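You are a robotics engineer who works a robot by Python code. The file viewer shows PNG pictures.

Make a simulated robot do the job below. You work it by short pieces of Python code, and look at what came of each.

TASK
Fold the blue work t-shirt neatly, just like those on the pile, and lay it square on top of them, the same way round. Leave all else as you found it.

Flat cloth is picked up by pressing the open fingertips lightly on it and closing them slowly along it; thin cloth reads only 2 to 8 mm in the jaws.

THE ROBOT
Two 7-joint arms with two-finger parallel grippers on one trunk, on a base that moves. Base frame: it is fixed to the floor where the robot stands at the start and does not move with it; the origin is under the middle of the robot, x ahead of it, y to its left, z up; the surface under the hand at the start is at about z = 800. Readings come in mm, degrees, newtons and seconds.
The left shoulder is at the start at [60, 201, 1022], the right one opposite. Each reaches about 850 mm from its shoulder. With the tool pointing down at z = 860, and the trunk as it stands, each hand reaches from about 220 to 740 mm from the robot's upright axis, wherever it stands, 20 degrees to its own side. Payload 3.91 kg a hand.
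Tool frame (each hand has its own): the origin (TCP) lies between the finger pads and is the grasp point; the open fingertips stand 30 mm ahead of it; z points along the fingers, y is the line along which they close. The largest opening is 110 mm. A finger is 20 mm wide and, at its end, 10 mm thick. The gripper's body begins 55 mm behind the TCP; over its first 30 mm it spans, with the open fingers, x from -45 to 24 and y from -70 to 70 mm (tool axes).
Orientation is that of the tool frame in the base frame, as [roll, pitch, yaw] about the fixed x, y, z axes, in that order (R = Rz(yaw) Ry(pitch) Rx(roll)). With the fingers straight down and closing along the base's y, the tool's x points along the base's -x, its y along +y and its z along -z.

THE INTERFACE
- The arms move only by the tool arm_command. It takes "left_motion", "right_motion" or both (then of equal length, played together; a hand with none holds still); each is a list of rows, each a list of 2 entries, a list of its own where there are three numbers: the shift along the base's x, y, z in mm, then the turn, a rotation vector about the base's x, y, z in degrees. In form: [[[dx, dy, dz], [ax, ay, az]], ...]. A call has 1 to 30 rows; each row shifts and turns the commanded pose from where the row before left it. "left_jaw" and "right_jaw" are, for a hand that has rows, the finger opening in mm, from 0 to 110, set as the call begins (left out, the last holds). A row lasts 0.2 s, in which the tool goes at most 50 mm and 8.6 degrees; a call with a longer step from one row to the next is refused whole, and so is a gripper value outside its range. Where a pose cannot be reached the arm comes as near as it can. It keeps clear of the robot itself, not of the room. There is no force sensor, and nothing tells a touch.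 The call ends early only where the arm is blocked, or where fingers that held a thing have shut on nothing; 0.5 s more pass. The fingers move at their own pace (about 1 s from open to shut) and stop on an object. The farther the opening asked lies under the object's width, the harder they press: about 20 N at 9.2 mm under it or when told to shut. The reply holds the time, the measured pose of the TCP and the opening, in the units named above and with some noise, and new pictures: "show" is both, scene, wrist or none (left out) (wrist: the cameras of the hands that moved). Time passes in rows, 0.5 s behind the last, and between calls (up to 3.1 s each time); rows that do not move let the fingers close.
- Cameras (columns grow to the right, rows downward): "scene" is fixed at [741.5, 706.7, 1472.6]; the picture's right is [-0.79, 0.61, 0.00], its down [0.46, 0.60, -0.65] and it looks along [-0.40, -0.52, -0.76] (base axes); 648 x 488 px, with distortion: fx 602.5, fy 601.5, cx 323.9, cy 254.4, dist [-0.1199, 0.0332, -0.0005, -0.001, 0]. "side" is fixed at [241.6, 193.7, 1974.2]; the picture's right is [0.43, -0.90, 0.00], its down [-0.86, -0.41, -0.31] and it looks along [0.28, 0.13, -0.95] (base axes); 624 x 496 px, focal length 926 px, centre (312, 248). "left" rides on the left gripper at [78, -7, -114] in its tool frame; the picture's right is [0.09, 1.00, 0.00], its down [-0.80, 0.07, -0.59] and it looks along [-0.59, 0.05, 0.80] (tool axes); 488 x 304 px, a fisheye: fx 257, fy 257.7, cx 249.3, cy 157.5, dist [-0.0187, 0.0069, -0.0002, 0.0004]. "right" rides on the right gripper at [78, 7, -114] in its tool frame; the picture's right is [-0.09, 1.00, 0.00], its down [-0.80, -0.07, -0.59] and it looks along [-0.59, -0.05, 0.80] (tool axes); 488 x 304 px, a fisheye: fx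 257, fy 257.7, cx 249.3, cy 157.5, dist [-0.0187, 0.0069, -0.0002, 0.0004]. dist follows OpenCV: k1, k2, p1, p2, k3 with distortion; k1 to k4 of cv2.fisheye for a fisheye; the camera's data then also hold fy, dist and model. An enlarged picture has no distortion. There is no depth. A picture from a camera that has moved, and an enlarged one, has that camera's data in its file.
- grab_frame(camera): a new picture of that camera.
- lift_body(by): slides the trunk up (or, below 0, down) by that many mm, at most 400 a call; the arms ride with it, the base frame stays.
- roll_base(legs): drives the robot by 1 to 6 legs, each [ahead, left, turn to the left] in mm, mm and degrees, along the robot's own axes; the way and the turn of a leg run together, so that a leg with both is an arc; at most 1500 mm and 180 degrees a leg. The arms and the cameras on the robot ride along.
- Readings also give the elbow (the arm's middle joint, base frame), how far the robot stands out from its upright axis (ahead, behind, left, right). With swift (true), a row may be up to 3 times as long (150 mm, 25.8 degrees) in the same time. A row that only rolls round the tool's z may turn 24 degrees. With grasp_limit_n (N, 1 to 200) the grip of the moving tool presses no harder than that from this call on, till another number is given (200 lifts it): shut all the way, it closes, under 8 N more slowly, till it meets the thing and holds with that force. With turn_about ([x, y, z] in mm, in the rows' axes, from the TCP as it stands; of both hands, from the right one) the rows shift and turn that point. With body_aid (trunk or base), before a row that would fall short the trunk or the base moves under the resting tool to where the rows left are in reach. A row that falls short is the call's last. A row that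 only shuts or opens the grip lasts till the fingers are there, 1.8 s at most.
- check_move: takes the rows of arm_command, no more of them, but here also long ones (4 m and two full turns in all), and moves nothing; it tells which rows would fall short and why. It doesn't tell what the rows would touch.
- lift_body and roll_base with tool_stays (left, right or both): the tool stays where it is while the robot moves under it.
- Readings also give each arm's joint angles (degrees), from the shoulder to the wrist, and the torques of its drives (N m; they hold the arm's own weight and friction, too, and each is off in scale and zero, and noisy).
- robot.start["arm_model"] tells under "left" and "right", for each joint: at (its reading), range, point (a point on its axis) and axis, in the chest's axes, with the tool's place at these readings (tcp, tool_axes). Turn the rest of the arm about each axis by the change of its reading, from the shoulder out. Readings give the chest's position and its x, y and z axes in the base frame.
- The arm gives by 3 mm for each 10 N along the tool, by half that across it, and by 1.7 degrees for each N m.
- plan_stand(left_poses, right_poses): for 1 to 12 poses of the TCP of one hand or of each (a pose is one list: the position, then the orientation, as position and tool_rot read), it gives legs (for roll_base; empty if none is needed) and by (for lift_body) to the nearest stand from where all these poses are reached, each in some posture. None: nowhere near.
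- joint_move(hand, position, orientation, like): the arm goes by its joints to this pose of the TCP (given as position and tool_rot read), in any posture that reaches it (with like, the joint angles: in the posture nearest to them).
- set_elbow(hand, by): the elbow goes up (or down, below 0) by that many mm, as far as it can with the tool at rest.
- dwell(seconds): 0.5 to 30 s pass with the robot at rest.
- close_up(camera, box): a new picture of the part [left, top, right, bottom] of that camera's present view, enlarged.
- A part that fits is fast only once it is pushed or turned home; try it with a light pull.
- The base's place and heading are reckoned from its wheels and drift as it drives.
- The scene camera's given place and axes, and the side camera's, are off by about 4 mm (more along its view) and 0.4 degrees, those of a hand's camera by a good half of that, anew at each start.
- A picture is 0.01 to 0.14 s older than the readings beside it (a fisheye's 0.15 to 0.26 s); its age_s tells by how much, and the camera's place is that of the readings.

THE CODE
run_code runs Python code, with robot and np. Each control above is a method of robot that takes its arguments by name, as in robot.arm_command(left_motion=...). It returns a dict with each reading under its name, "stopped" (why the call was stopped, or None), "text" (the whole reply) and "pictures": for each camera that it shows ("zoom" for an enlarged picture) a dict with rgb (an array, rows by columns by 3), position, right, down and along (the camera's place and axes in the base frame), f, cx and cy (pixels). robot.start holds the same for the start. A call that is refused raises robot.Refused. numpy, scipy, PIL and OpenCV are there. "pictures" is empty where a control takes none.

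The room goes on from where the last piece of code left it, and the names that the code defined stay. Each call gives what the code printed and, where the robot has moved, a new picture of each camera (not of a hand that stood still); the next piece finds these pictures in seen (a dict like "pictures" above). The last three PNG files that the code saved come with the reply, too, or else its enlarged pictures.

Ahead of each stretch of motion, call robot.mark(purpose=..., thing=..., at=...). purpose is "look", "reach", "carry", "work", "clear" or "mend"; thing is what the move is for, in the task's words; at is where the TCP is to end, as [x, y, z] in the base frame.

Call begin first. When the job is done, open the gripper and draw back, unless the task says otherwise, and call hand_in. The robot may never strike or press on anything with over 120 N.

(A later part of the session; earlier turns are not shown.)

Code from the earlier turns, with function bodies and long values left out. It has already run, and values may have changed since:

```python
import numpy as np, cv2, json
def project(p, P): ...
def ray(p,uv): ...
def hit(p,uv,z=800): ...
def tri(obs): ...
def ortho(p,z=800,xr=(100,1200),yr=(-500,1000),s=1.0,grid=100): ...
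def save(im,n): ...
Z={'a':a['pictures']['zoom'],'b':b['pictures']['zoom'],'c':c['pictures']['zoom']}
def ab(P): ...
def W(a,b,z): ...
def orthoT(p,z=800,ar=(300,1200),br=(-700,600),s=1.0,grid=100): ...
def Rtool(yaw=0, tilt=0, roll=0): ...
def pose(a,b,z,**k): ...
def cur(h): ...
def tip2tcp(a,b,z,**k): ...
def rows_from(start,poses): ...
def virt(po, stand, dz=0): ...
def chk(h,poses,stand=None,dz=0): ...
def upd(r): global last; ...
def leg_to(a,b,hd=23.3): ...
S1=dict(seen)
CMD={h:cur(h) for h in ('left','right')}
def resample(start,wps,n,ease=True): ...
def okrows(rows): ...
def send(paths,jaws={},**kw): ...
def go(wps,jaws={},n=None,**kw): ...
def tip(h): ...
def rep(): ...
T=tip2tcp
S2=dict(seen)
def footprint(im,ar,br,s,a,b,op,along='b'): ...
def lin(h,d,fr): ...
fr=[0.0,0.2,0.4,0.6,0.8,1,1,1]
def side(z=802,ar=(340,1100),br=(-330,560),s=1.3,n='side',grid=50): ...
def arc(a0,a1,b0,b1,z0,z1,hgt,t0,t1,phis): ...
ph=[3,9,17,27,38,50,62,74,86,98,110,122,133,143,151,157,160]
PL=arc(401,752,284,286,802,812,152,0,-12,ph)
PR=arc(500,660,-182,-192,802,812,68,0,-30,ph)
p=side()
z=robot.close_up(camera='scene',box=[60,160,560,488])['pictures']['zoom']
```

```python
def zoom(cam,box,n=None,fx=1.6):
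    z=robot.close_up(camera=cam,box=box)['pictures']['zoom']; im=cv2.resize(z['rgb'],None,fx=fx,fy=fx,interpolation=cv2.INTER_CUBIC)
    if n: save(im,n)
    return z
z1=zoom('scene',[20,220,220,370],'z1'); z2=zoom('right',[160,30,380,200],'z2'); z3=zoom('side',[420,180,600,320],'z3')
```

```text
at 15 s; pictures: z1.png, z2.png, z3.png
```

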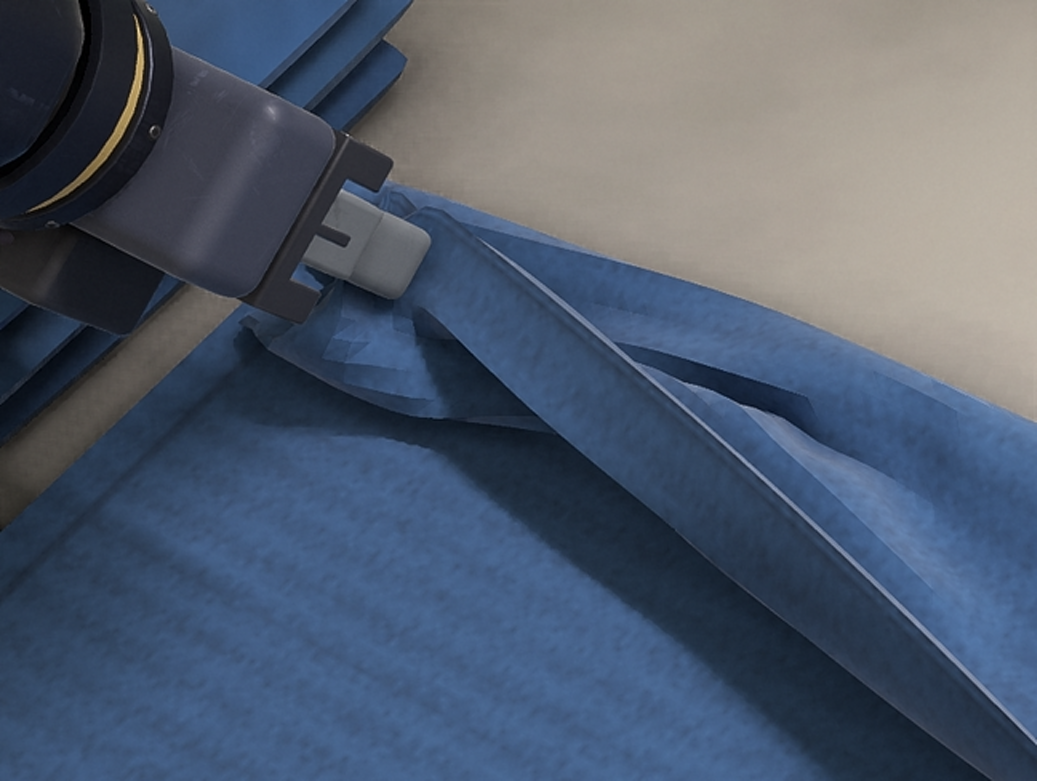

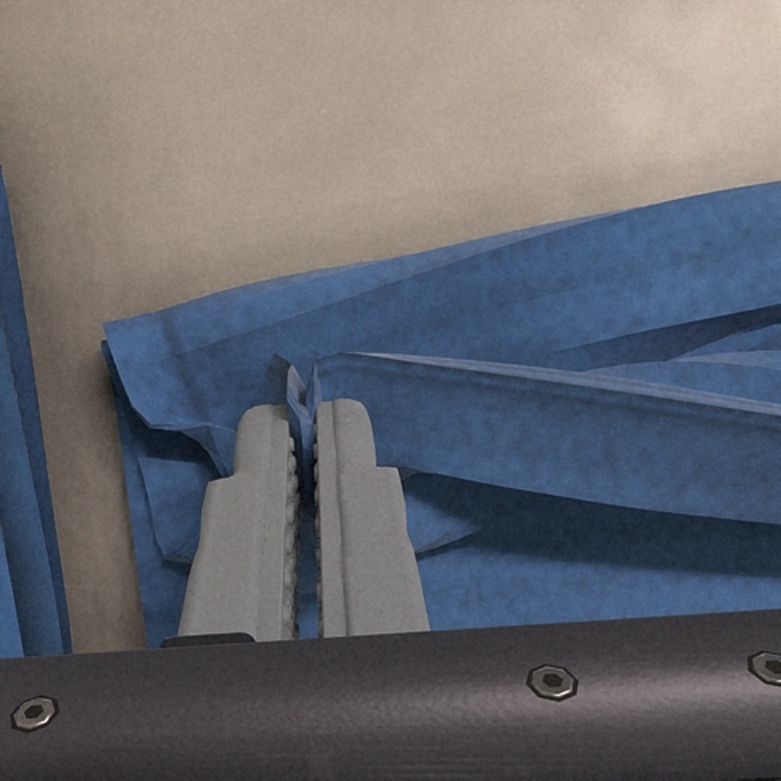

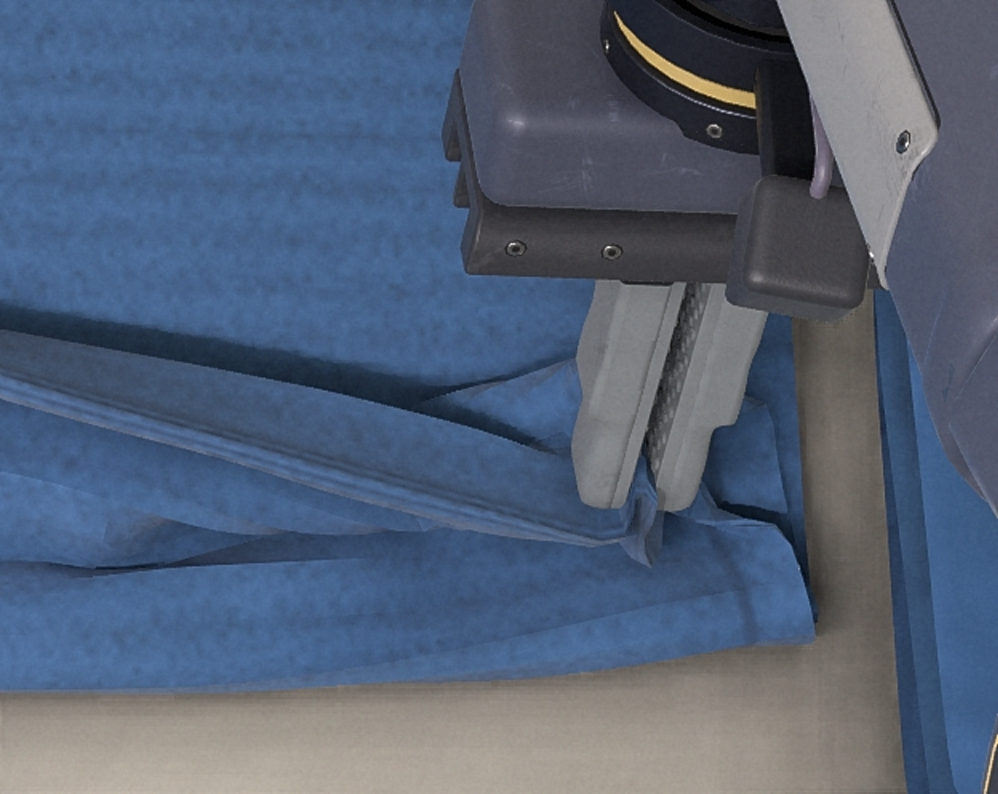

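```python
S3=dict(seen)
za=Z['a']
print('corner line from left start', ab(hit(za,[[252,385],[170,487]],800)), ab(hit(za,[[0,222],[273,330]],800)))
zl=zoom('left',[0,150,130,304],'z1'); zr=zoom('left',[380,130,488,304],'z2')
save(cv2.resize(S1['right']['rgb'][180:304,0:140],None,fx=6,fy=6,interpolation=cv2.INTER_CUBIC),'z3')
print('carriage', ab(hit(S2['scene'],[[455,88],[425,84],[470,82]],850)))
for z in (150,200,250,300): print(z,ab(hit(S2['left'],[[165,15],[100,3],[235,3]],z)))
```

```text
corner line from left start [[ 1329.1 -1212.9   800. ]
 [ 2462.  -3262.    800. ]] [[ 652.1 -822.8  800. ]
 [1073.  -821.4  800. ]]
carriage [[ 20.5 111.8 850. ]
 [ 36.2  58.8 850. ]
 [-12.7 129.3 850. ]]
150 [[ 393.3   18.   150. ]
 [ 331.5 -221.1  150. ]
 [ 350.6  237.   150. ]]
200 [[ 388.7   33.5  200. ]
 [ 330.7 -191.   200. ]
 [ 348.5  239.2  200. ]]
250 [[ 384.1   49.1  250. ]
 [ 329.8 -160.8  250. ]
 [ 346.5  241.4  250. ]]
300 [[ 379.4   64.6  300. ]
 [ 328.9 -130.7  300. ]
 [ 344.5  243.6  300. ]]
at 15 s; pictures: z1.png, z2.png, z3.png
```

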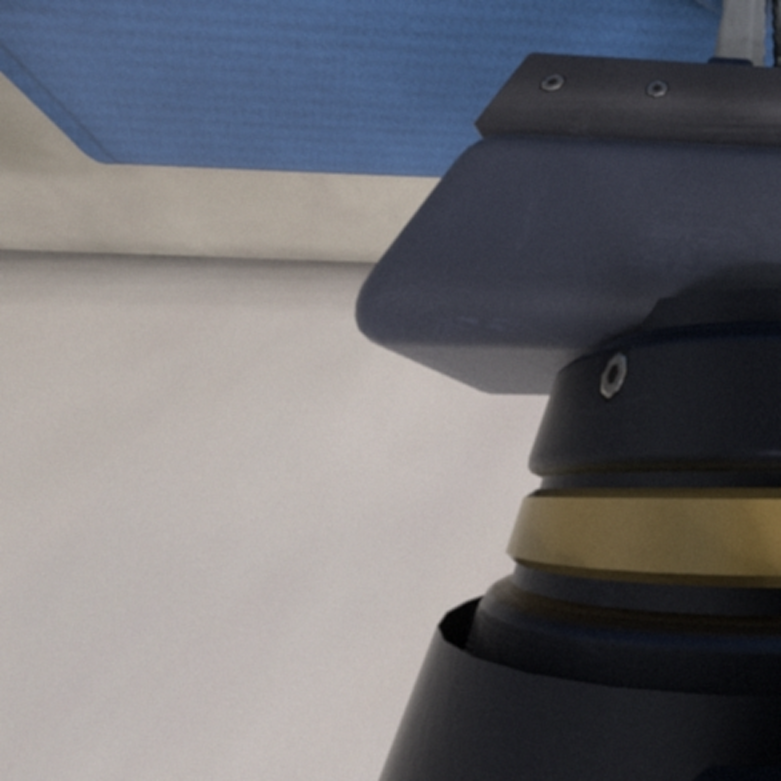

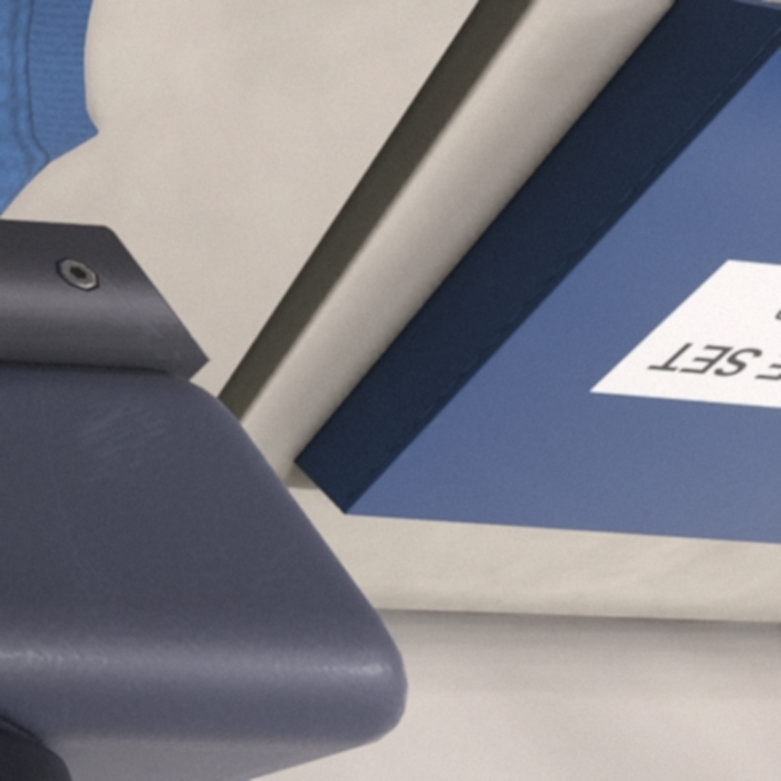

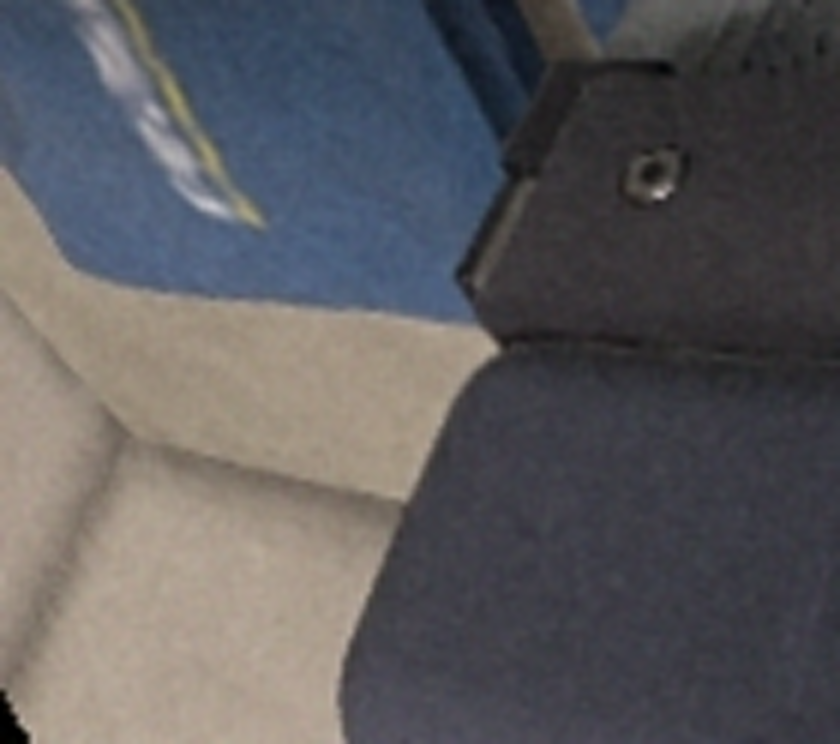

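```python
print('far edge', ab(hit(zl,np.array([[0,249],[375,263]])/1.6,800)), ab(hit(zr,np.array([[380,609],[780,621]])/1.6,800)), ab(hit(S1['right'],[[22,252.5],[66,263.5]],800)))
# room corner: two planes from two cameras
def vline(p,uvs):
    d=ray(p,uvs); o=ab(np.asarray(p['position'])); return o[:2],[ab(x)[:2]/np.linalg.norm(x[:2]) for x in d]
o1,d1=vline(za,[[252,385],[170,487]]); o2,d2=vline(S1['right'],[[20,253],[0,294]])
for x,y in zip(d1,d2):
    t=np.linalg.solve(np.c_[x,-y],o2-o1); print('room corner',o1+t[0]*x)
for st in ((330,40,0),(380,40,0)):
  for tl in (-45,-60,-70):
    L=[T(660,275,940,tilt=tl*.6),T(600,275,930,tilt=tl*.8),T(745,275,825,tilt=tl)]
    Rr=[T(640,-185,915,tilt=tl*.6),T(585,-185,870,tilt=tl*.8),T(670,-185,825,tilt=tl)]
    print(st,tl,'L',chk('left',L,st,120)[:150],'| R',chk('right',Rr,st,120)[:150])
```

```text
far edge [[1102.4 -412.8  800. ]
 [1106.1  -76.2  800. ]] [[1111.2  771.8  800. ]
 [1110.8 1046.7  800. ]] [[1092.1 -846.   800. ]
 [1095.7 -585.6  800. ]]
room corner [ 1381.5 -1305.1]
room corner [ 1266.5 -1127.1]
(330, 40, 0) -45 L every row is in reach | R every row is in reach
(330, 40, 0) -60 L every row is in reach | R every row is in reach
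(330, 40, 0) -70 L left hand would fall short: row 3 (row 3: joint 6 at its end (1 is at the shoulder); short by 17.0 mm and 1.0 degrees; no clear posture reaches the la | R every row is in reach
(380, 40, 0) -45 L every row is in reach | R every row is in reach
(380, 40, 0) -60 L every row is in reach | R every row is in reach
(380, 40, 0) -70 L every row is in reach | R every row is in reach
at 15 s; pictures: scene, side
```

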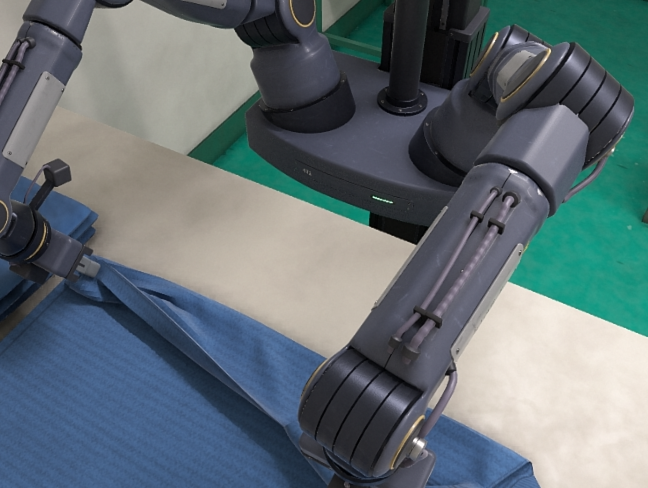

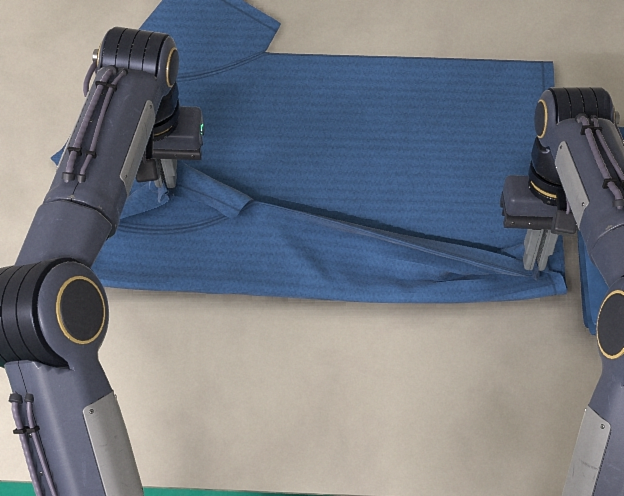

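```python
r=upd(robot.lift_body(by=118,tool_stays='both')); print(r['stopped'],r['trunk travel left (down, up)']); rep()
if r['stopped'] is None and r['chest position'][2]>1120:
    r=upd(robot.roll_base(legs=[leg_to(380,38)],tool_stays='both')); print(r['text']); rep()
```

```text
None [-584.0, 6.0]
left tip [740.8 284.3 863.6] err [-0.7 -1.7  0.7] rot err 0.3 open 3.8 tq [-9.68, -22.7, 3.5, -3.29, 0.07, 0.57, -0.08]
right tip [ 653.4 -192.9  834.2] err [-1.8 -1.   0. ] rot err 0.2 open 4.1 tq [-7.01, -20.16, 1.44, -3.08, -0.17, 0.32, -0.19]
t 17.4 chest z 1138.9
time_s: 22.8
left_position: [562.3, 552.5, 893.8]
left_tool_rot: [179.9, -10.4, -156.7]
left_opening: 3.8
left_joint angles: [12.3, 40.4, 4.1, 115.4, -40.1, 39.1, 27.3]
left_joint torques: [-5.78, -13.95, 3.61, -1.52, 0.15, 0.51, -0.11]
left_elbow: [441.0, 597.0, 1366.0]
right_position: [679.2, 82.6, 861.8]
right_tool_rot: [179.8, -26.6, -156.7]
right_opening: 4.1
right_joint angles: [-0.8, 49.1, -14.5, 118.7, -18.7, 38.4, 11.3]
right_joint torques: [-4.77, -12.09, 1.36, 0.68, -0.12, 0.39, -0.22]
right_elbow: [721.0, 57.0, 1349.0]
trunk travel left (down, up): [-584.0, 6.0]
robot x, y, heading: [323.0, 181.2, 23.7]
stands out: [460.0, 290.0, 400.0, 330.0]
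chest position: [324.6, 183.2, 1140.1]
chest axes: [[0.9167, 0.3996, -0.0019], [-0.3996, 0.9167, -0.0002], [0.0016, 0.0009, 1.0]]
left tip [729.6 285.1 864.3] err [-12.   -1.    1.4] rot err 0.3 open 3.8 tq [-5.78, -13.95, 3.61, -1.52, 0.15, 0.51, -0.11]
right tip [ 643.  -192.7  835. ] err [-12.2  -0.8   0.8] rot err 0.2 open 4.1 tq [-4.77, -12.09, 1.36, 0.68, -0.12, 0.39, -0.22]
t 22.8 chest z 1140.1
at 23 s; pictures: scene, right, left, side
```

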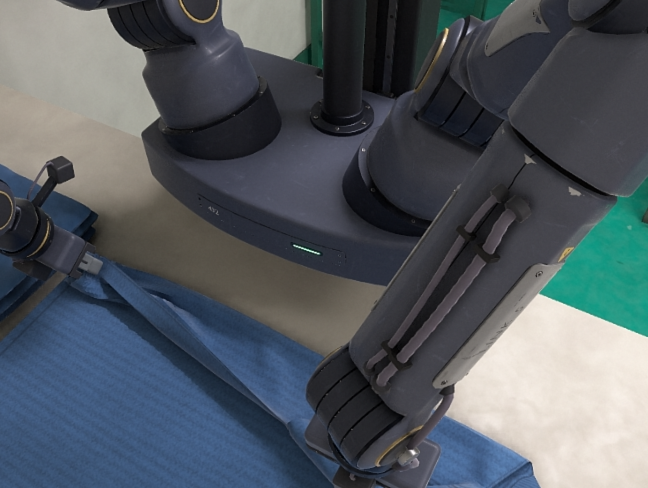

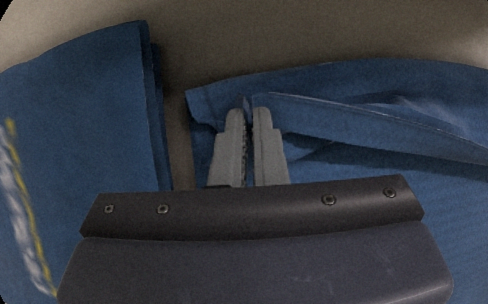

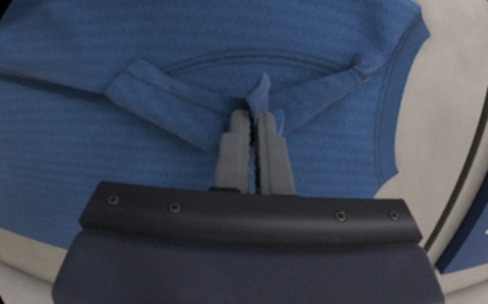

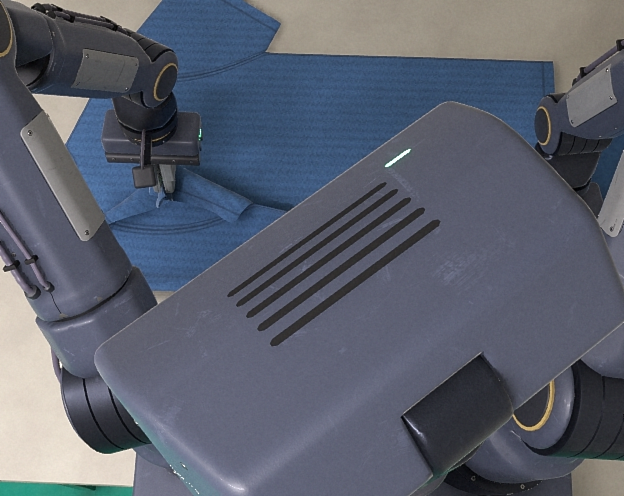

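```python
S4=dict(seen)
CMD={h:cur(h) for h in ('left','right')}
def shift_between(p1,p2,z,ar,br,s=2):
    i1=cv2.cvtColor(orthoT(p1,z,ar,br,s,0),cv2.COLOR_RGB2GRAY).astype(np.float32); i2=cv2.cvtColor(orthoT(p2,z,ar,br,s,0),cv2.COLOR_RGB2GRAY).astype(np.float32)
    m=int(20*s); res=cv2.matchTemplate(i1,i2[m:-m,m:-m],cv2.TM_CCOEFF_NORMED); _,v,_,l=cv2.minMaxLoc(res)
    return np.array([-(l[1]-m)/s,-(l[0]-m)/s]),round(v,2)   # add to p2's coordinates to get p1's
print('pile',shift_between(S3['right'],S4['right'],849,(540,760),(-470,-245)))
print('collar',shift_between(S3['left'],S4['left'],802,(740,860),(400,520)))
print('collar vs side',shift_between(S4['side'],S4['left'],802,(590,690),(400,520)))
print(ab(hit(S4['left'],[[429,35],[396,178]],802)),ab(hit(S3['left'],[[431,27],[400,169]],802)))
save(np.hstack([orthoT(S4['left'],806,(520,860),(60,520),1.6,50),orthoT(S4['right'],806,(520,860),(-330,60),1.6,50)]),'h')
save(orthoT(S4['scene'],812,(450,900),(-300,520),1.4,50),'sc')
```

```text
pile (array([6. , 1.5]), 0.92)
collar (array([10. , -1.5]), 0.97)
collar vs side (array([-20. ,   9.5]), 0.32)
[[638.3 457.1 802. ]
 [799.6 460.7 802. ]] [[640.8 456.7 802. ]
 [798.5 460.  802. ]]
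at 23 s; pictures: h.png, sc.png
```

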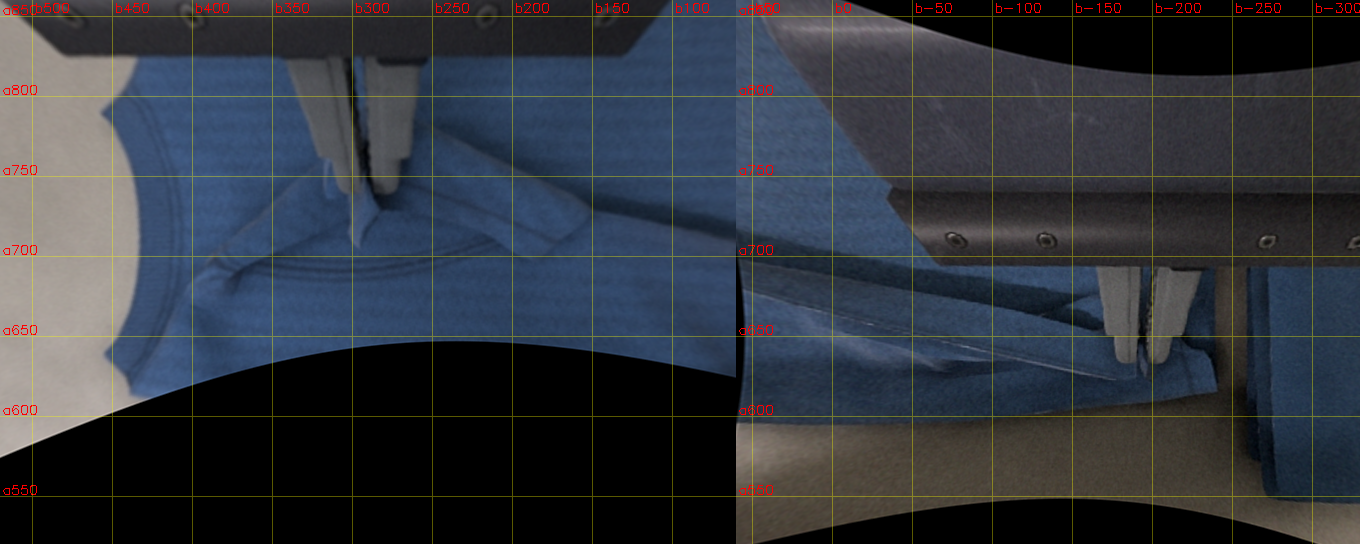

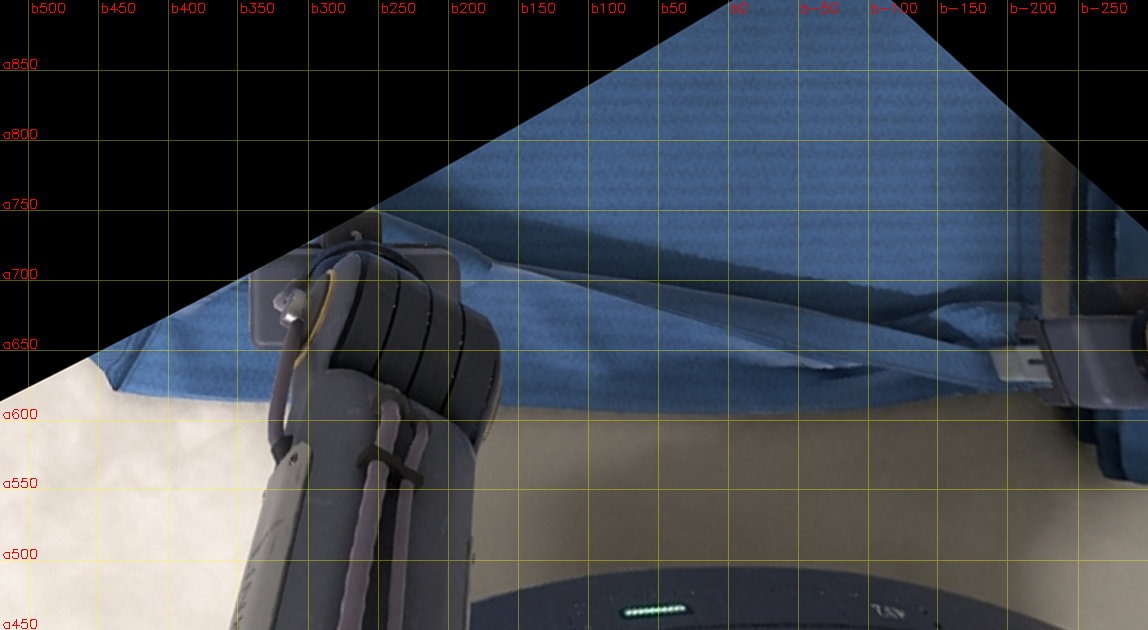

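```python
OFF=np.array([6.,0,0])
def T(a,b,z,**k): return tip2tcp(a-OFF[0],b-OFF[1],z,**k)
def tip(h):
    p,r=cur(h); return ab(p+30*r.as_matrix()[:,2])+OFF
def fix(p):
    q=dict(p); q['position']=np.asarray(p['position'])+W(*OFF); return q
wl=[T(700,278,925,tilt=-28),T(655,274,950,tilt=-40),T(600,272,945,tilt=-50)]
wr=[T(648,-188,890,tilt=-40),T(625,-186,912,tilt=-50),T(588,-186,880,tilt=-58)]
print(chk('left',wl),chk('right',wr))
robot.mark(purpose='mend',thing='near side fold of the blue t-shirt',at=[float(x) for x in wl[-1][0]])
r=go({'left':wl,'right':wr},n=9)
z=zoom('scene',[20,200,620,488],'z1',1.8)
```

```text
every row is in reach every row is in reach
left tip [600.7 271.7 944.7] err [ 0.6 -0.3 -0.3] rot err 0.2 open 3.8 tq [-6.13, -13.02, 3.43, -0.97, 0.5, 1.17, -0.02]
right tip [ 587.8 -186.   880.5] err [-0.2 -0.1  0.5] rot err 0.2 open 4.1 tq [-5.29, -14.38, 1.21, 1.05, 0.04, 0.87, -0.28]
t 26.3 chest z 1140.1
at 26 s; pictures: scene, right, left, side, z1.png
```

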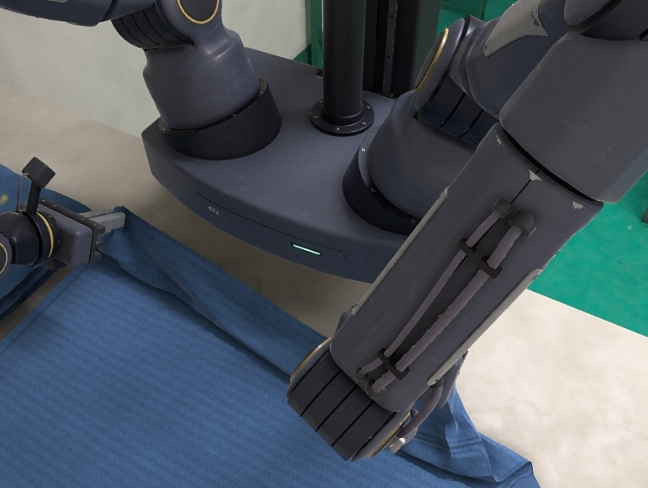

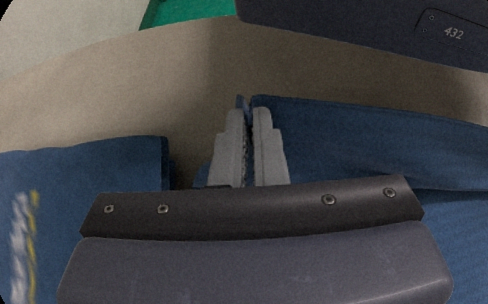

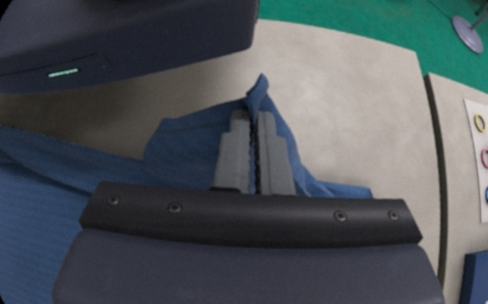

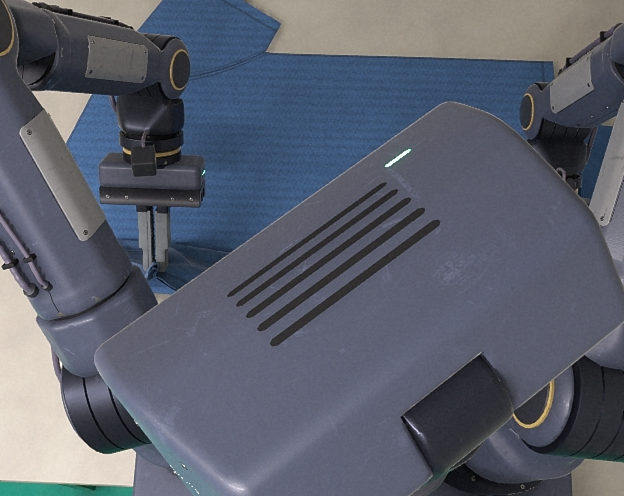

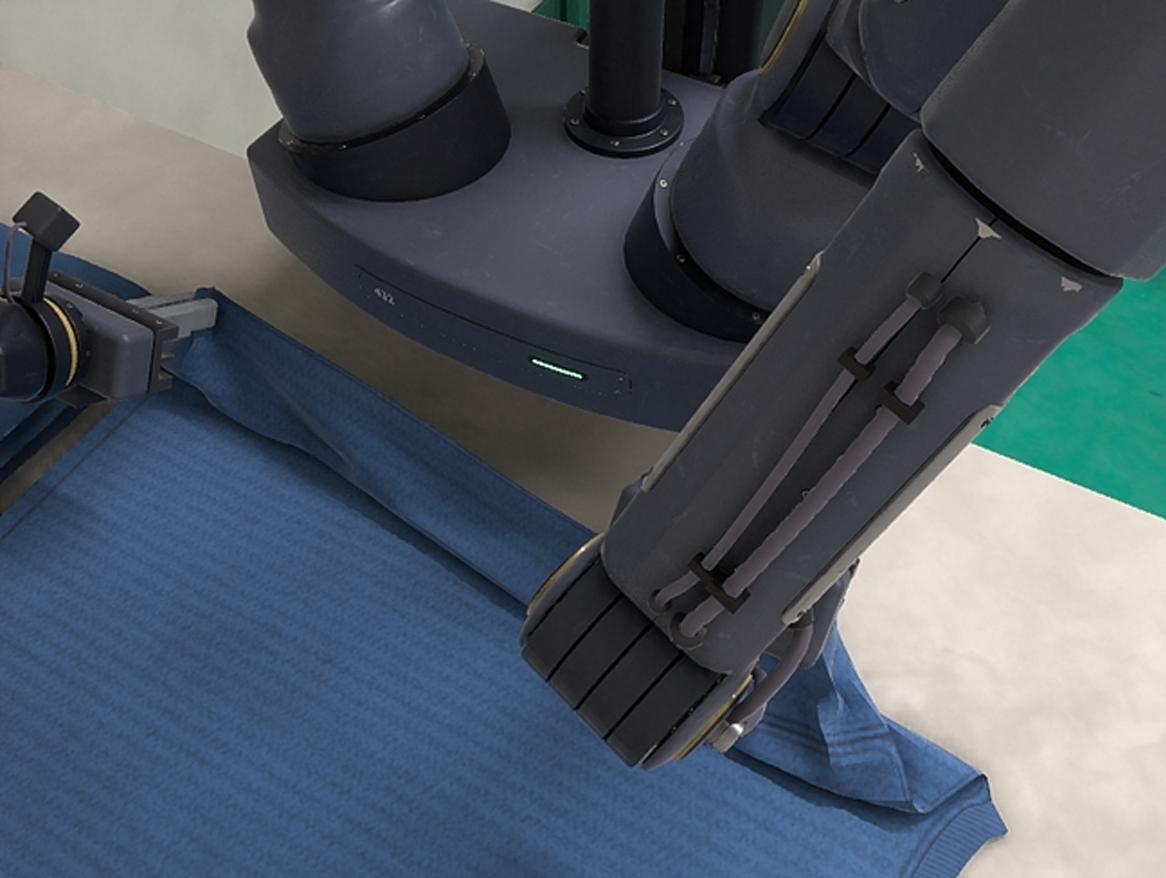

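```python
wl=[T(610,274,1012,tilt=-55),T(590,274,1003,tilt=-58),T(562,274,978,tilt=-58)]
wr=[T(608,-188,924,tilt=-60),T(588,-188,910,tilt=-60),T(560,-188,880,tilt=-60)]
print(chk('left',wl),chk('right',wr))
r=go({'left':wl,'right':wr},n=9)
z=zoom('scene',[20,200,620,488],'z1',1.8)
```

```text
every row is in reach every row is in reach
left tip [562.6 273.8 976.8] err [ 0.6 -0.3 -1.2] rot err 0.1 open 3.8 tq [-5.22, -13.03, 2.99, -0.43, 0.5, 1.35, -0.08]
right tip [ 566.4 -188.1  887.4] err [ 6.4 -0.2  7.4] rot err 0.3 open 4.1 tq [-4.24, -12.8, 0.74, 2.3, -0.09, 0.94, -0.25]
t 28.6 chest z 1140.1
at 29 s; pictures: scene, right, left, side, z1.png
```

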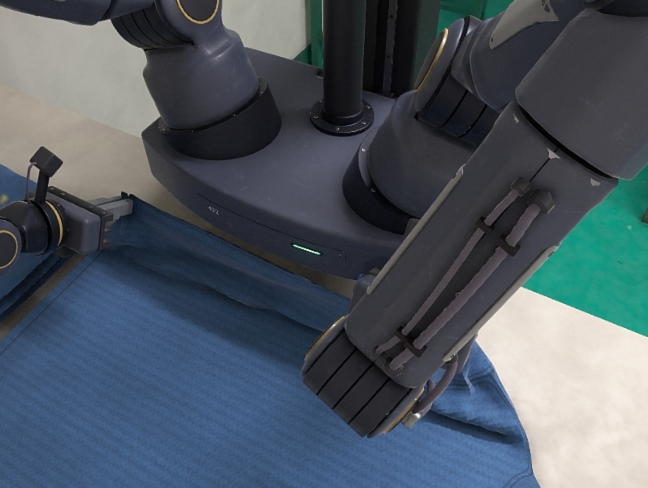

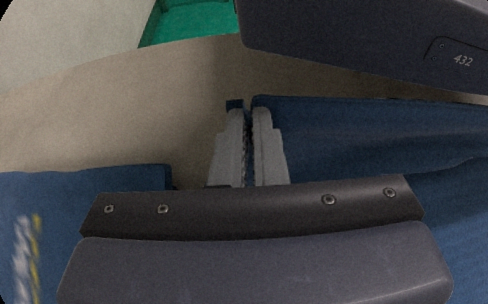

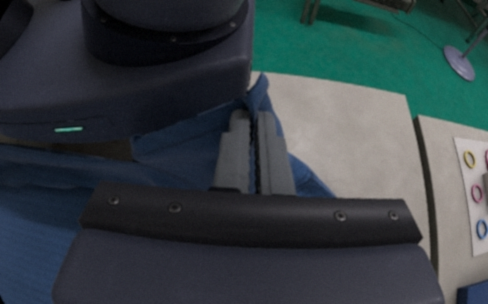

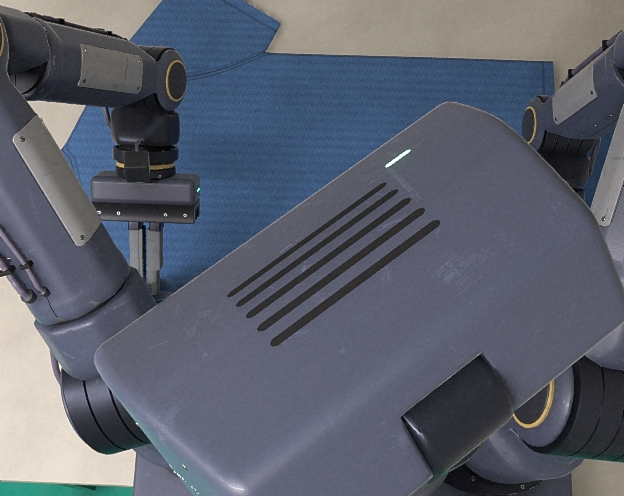

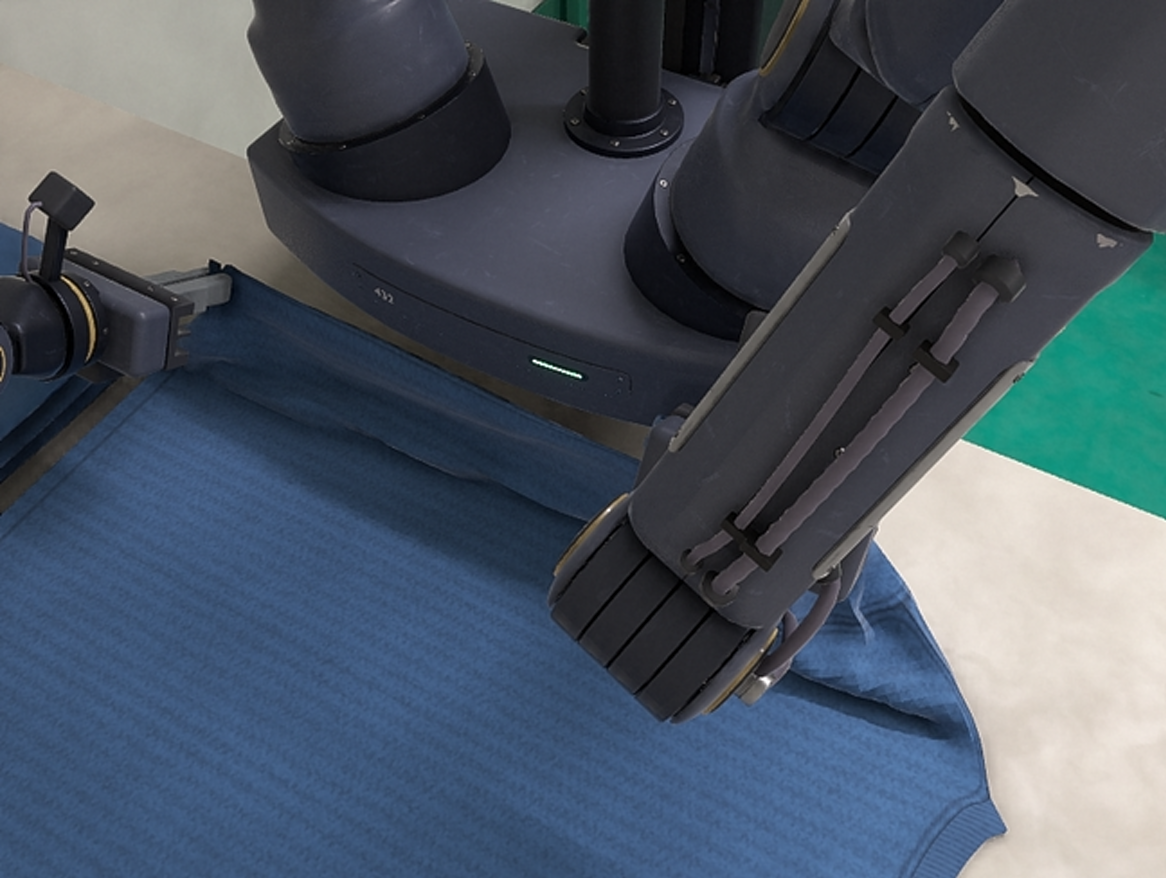

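```python
print(r['text'])
save(orthoT(seen['scene'],802,(450,900),(-300,520),1.5,50),'sc')
p=side(ar=(500,1100))
```

```text
time_s: 28.6
left_position: [426.3, 481.6, 992.7]
left_tool_rot: [179.8, -58.0, -156.6]
left_opening: 3.8
left_joint angles: [13.2, 39.0, 7.3, 119.1, -19.9, 82.5, 20.0]
left_joint torques: [-5.22, -13.03, 2.99, -0.43, 0.5, 1.35, -0.08]
left_elbow: [433.0, 598.0, 1370.0]
right_position: [613.0, 59.1, 902.4]
right_tool_rot: [-180.0, -60.1, -157.0]
right_opening: 4.1
right_joint angles: [1.6, 57.0, -13.0, 112.8, -12.3, 69.4, 8.2]
right_joint torques: [-4.24, -12.8, 0.74, 2.3, -0.09, 0.94, -0.25]
right_elbow: [746.0, 70.0, 1311.0]
right hand out of reach, approached as far as the arm can: row 9 (row 9: the arm would meet the robot's body; short by 9.0 mm and 0.0 degrees)
left joints allow a turn about the tool's z of: [240.0, -250.0]
right joints allow a turn about the tool's z of: [10.0, -10.0]
trunk travel left (down, up): [-584.0, 6.0]
robot x, y, heading: [322.9, 181.1, 23.7]
stands out: [450.0, 290.0, 410.0, 330.0]
chest position: [324.6, 183.2, 1140.1]
chest axes: [[0.9167, 0.3996, -0.002], [-0.3996, 0.9167, -0.0001], [0.0017, 0.0009, 1.0]]
at 29 s; pictures: sc.png, side.png
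```

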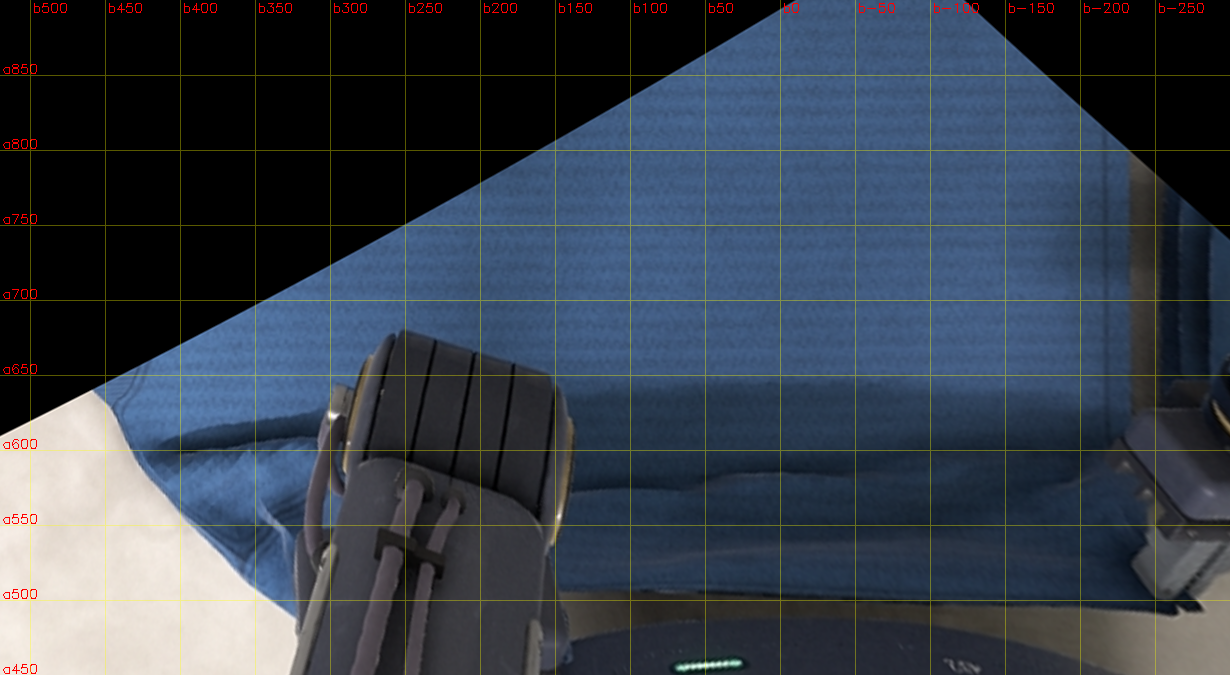

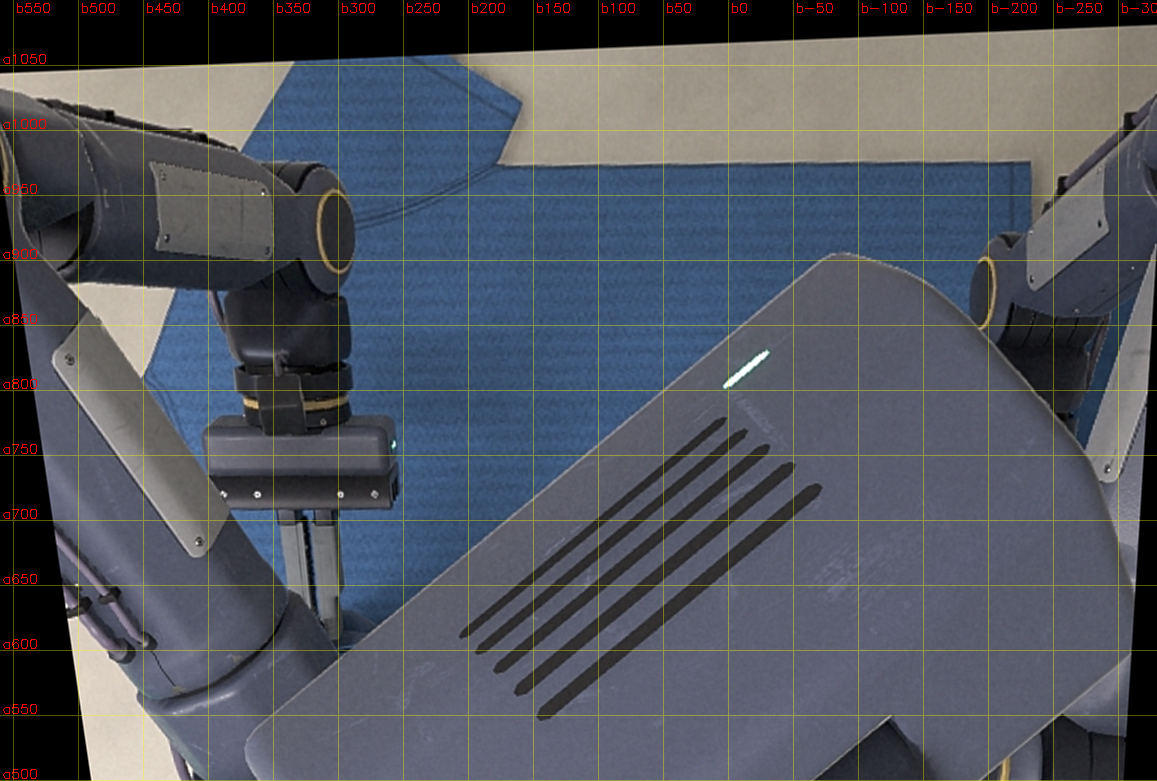

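```python
CMD['right']=(cur('right')[0],Rtool(tilt=-60))
wl=[T(600,273,972,tilt=-60),T(660,272,920,tilt=-60),T(712,272,862,tilt=-60),T(738,272,828,tilt=-60)]
wr=[T(585,-187,884,tilt=-60),T(608,-186,865,tilt=-60),T(634,-186,840,tilt=-60),T(648,-186,824,tilt=-60)]
print(chk('left',wl),chk('right',wr))
robot.mark(purpose='work',thing='fold the near side and sleeve of the blue t-shirt inward',at=[float(x) for x in wl[-1][0]])
r=go({'left':wl,'right':wr},n=10)
z=zoom('scene',[20,200,620,488],'z1',1.8)
save(np.hstack([orthoT(fix(r['pictures'].get('left') or robot.grab_frame(camera='left')['pictures']['left']),808,(520,860),(60,520),1.6,50),orthoT(fix(robot.grab_frame(camera='right')['pictures']['right']),808,(520,860),(-330,60),1.6,50)]),'h')
save(orthoT(robot.grab_frame(camera='scene')['pictures']['scene'],810,(450,900),(-300,520),1.4,50),'sc')
```

```text
every row is in reach every row is in reach
left tip [739.  271.9 826.8] err [ 1.  -0.1 -1.2] rot err 0.1 open 3.8 tq [-8.27, -19.52, 3.02, -1.54, 0.1, 1.03, 0.02]
right tip [ 647.  -185.9  824.3] err [-1.  -0.   0.2] rot err 0.4 open 4.1 tq [-6.24, -16.83, 1.31, 0.22, -0.07, 0.61, -0.16]
t 31.6 chest z 1139.8
at 32 s; pictures: scene, right, left, side, z1.png, h.png, sc.png
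```

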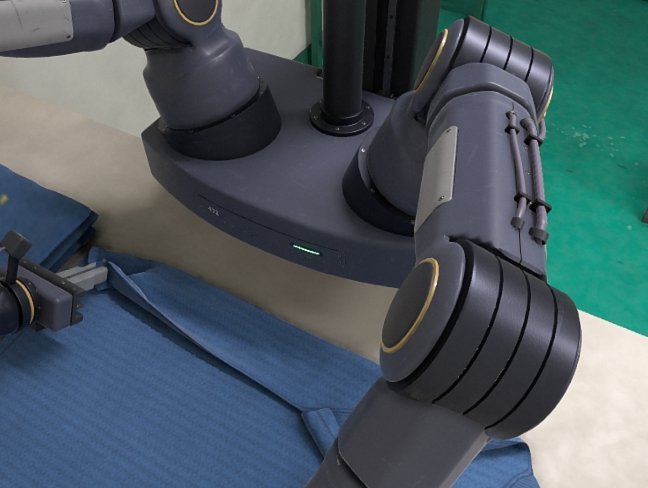

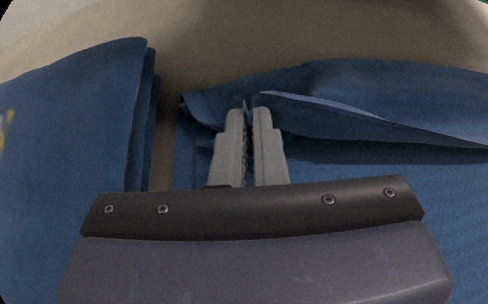

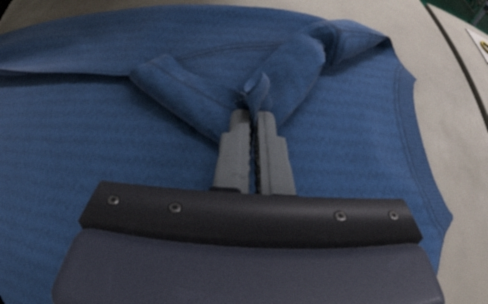

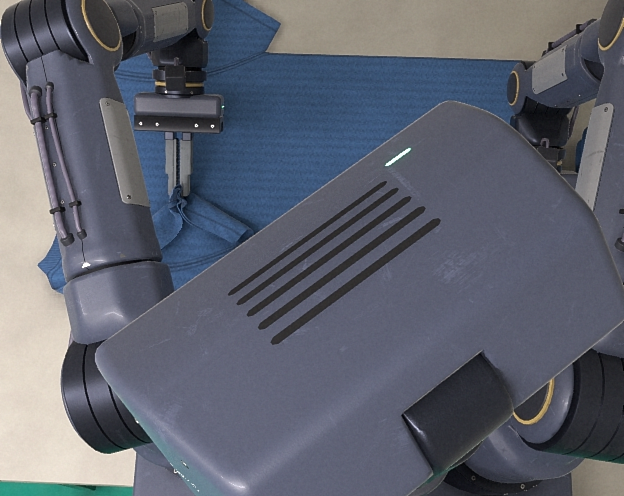

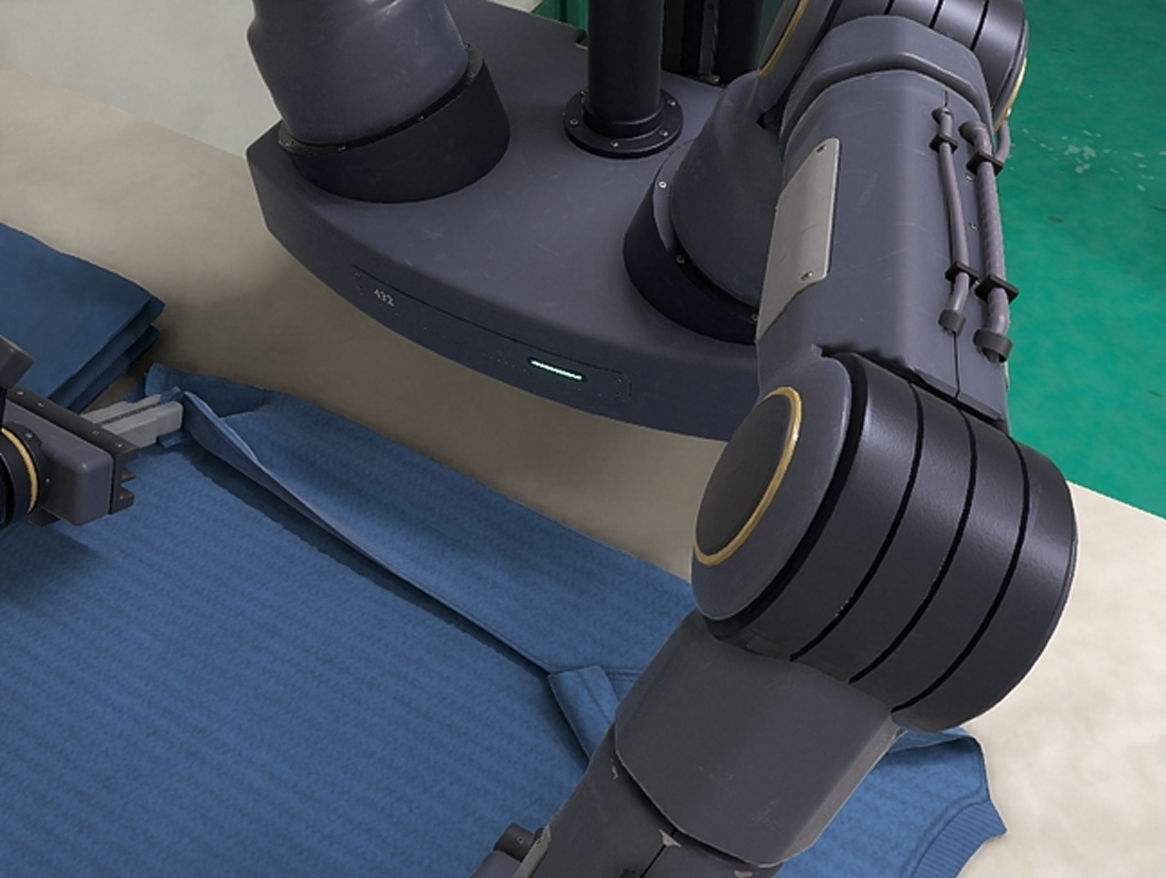

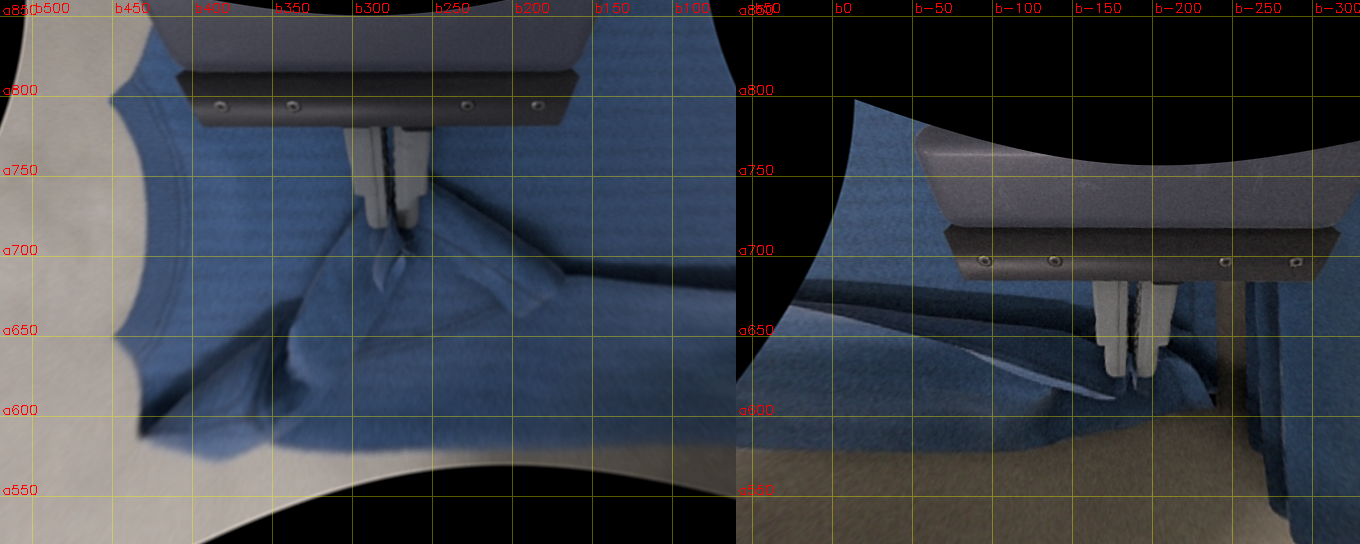

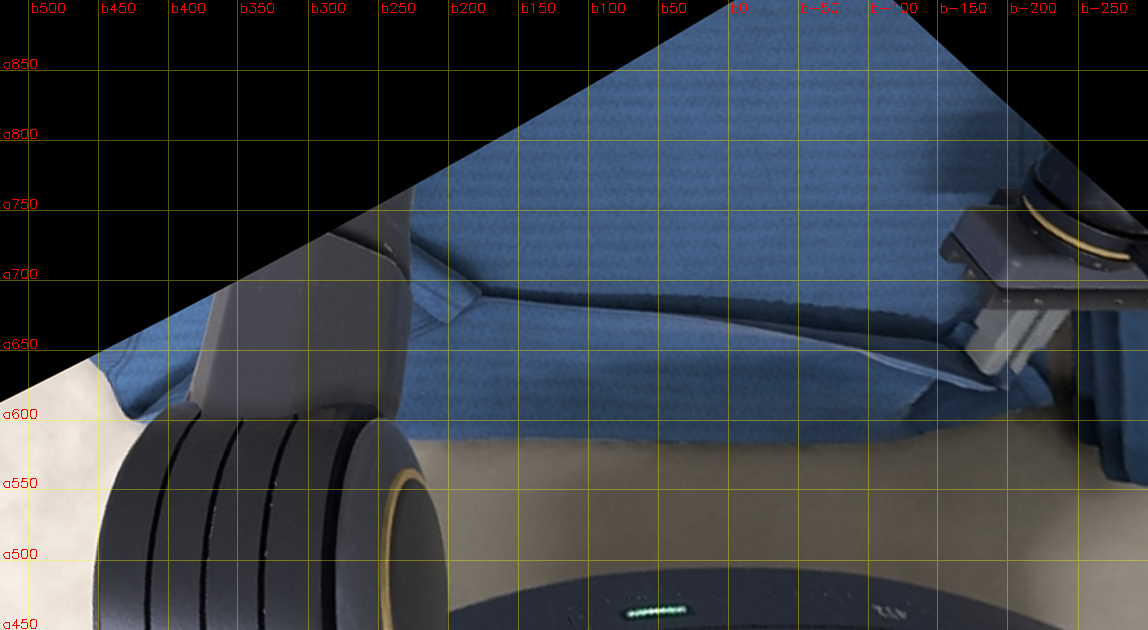

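```python
z1=zoom('left',[200,0,430,170],'z1',2); z2=zoom('right',[150,40,350,190],'z2',1.8); z3=zoom('side',[100,160,280,310],'z3')
```

```text
at 32 s; pictures: z1.png, z2.png, z3.png
```

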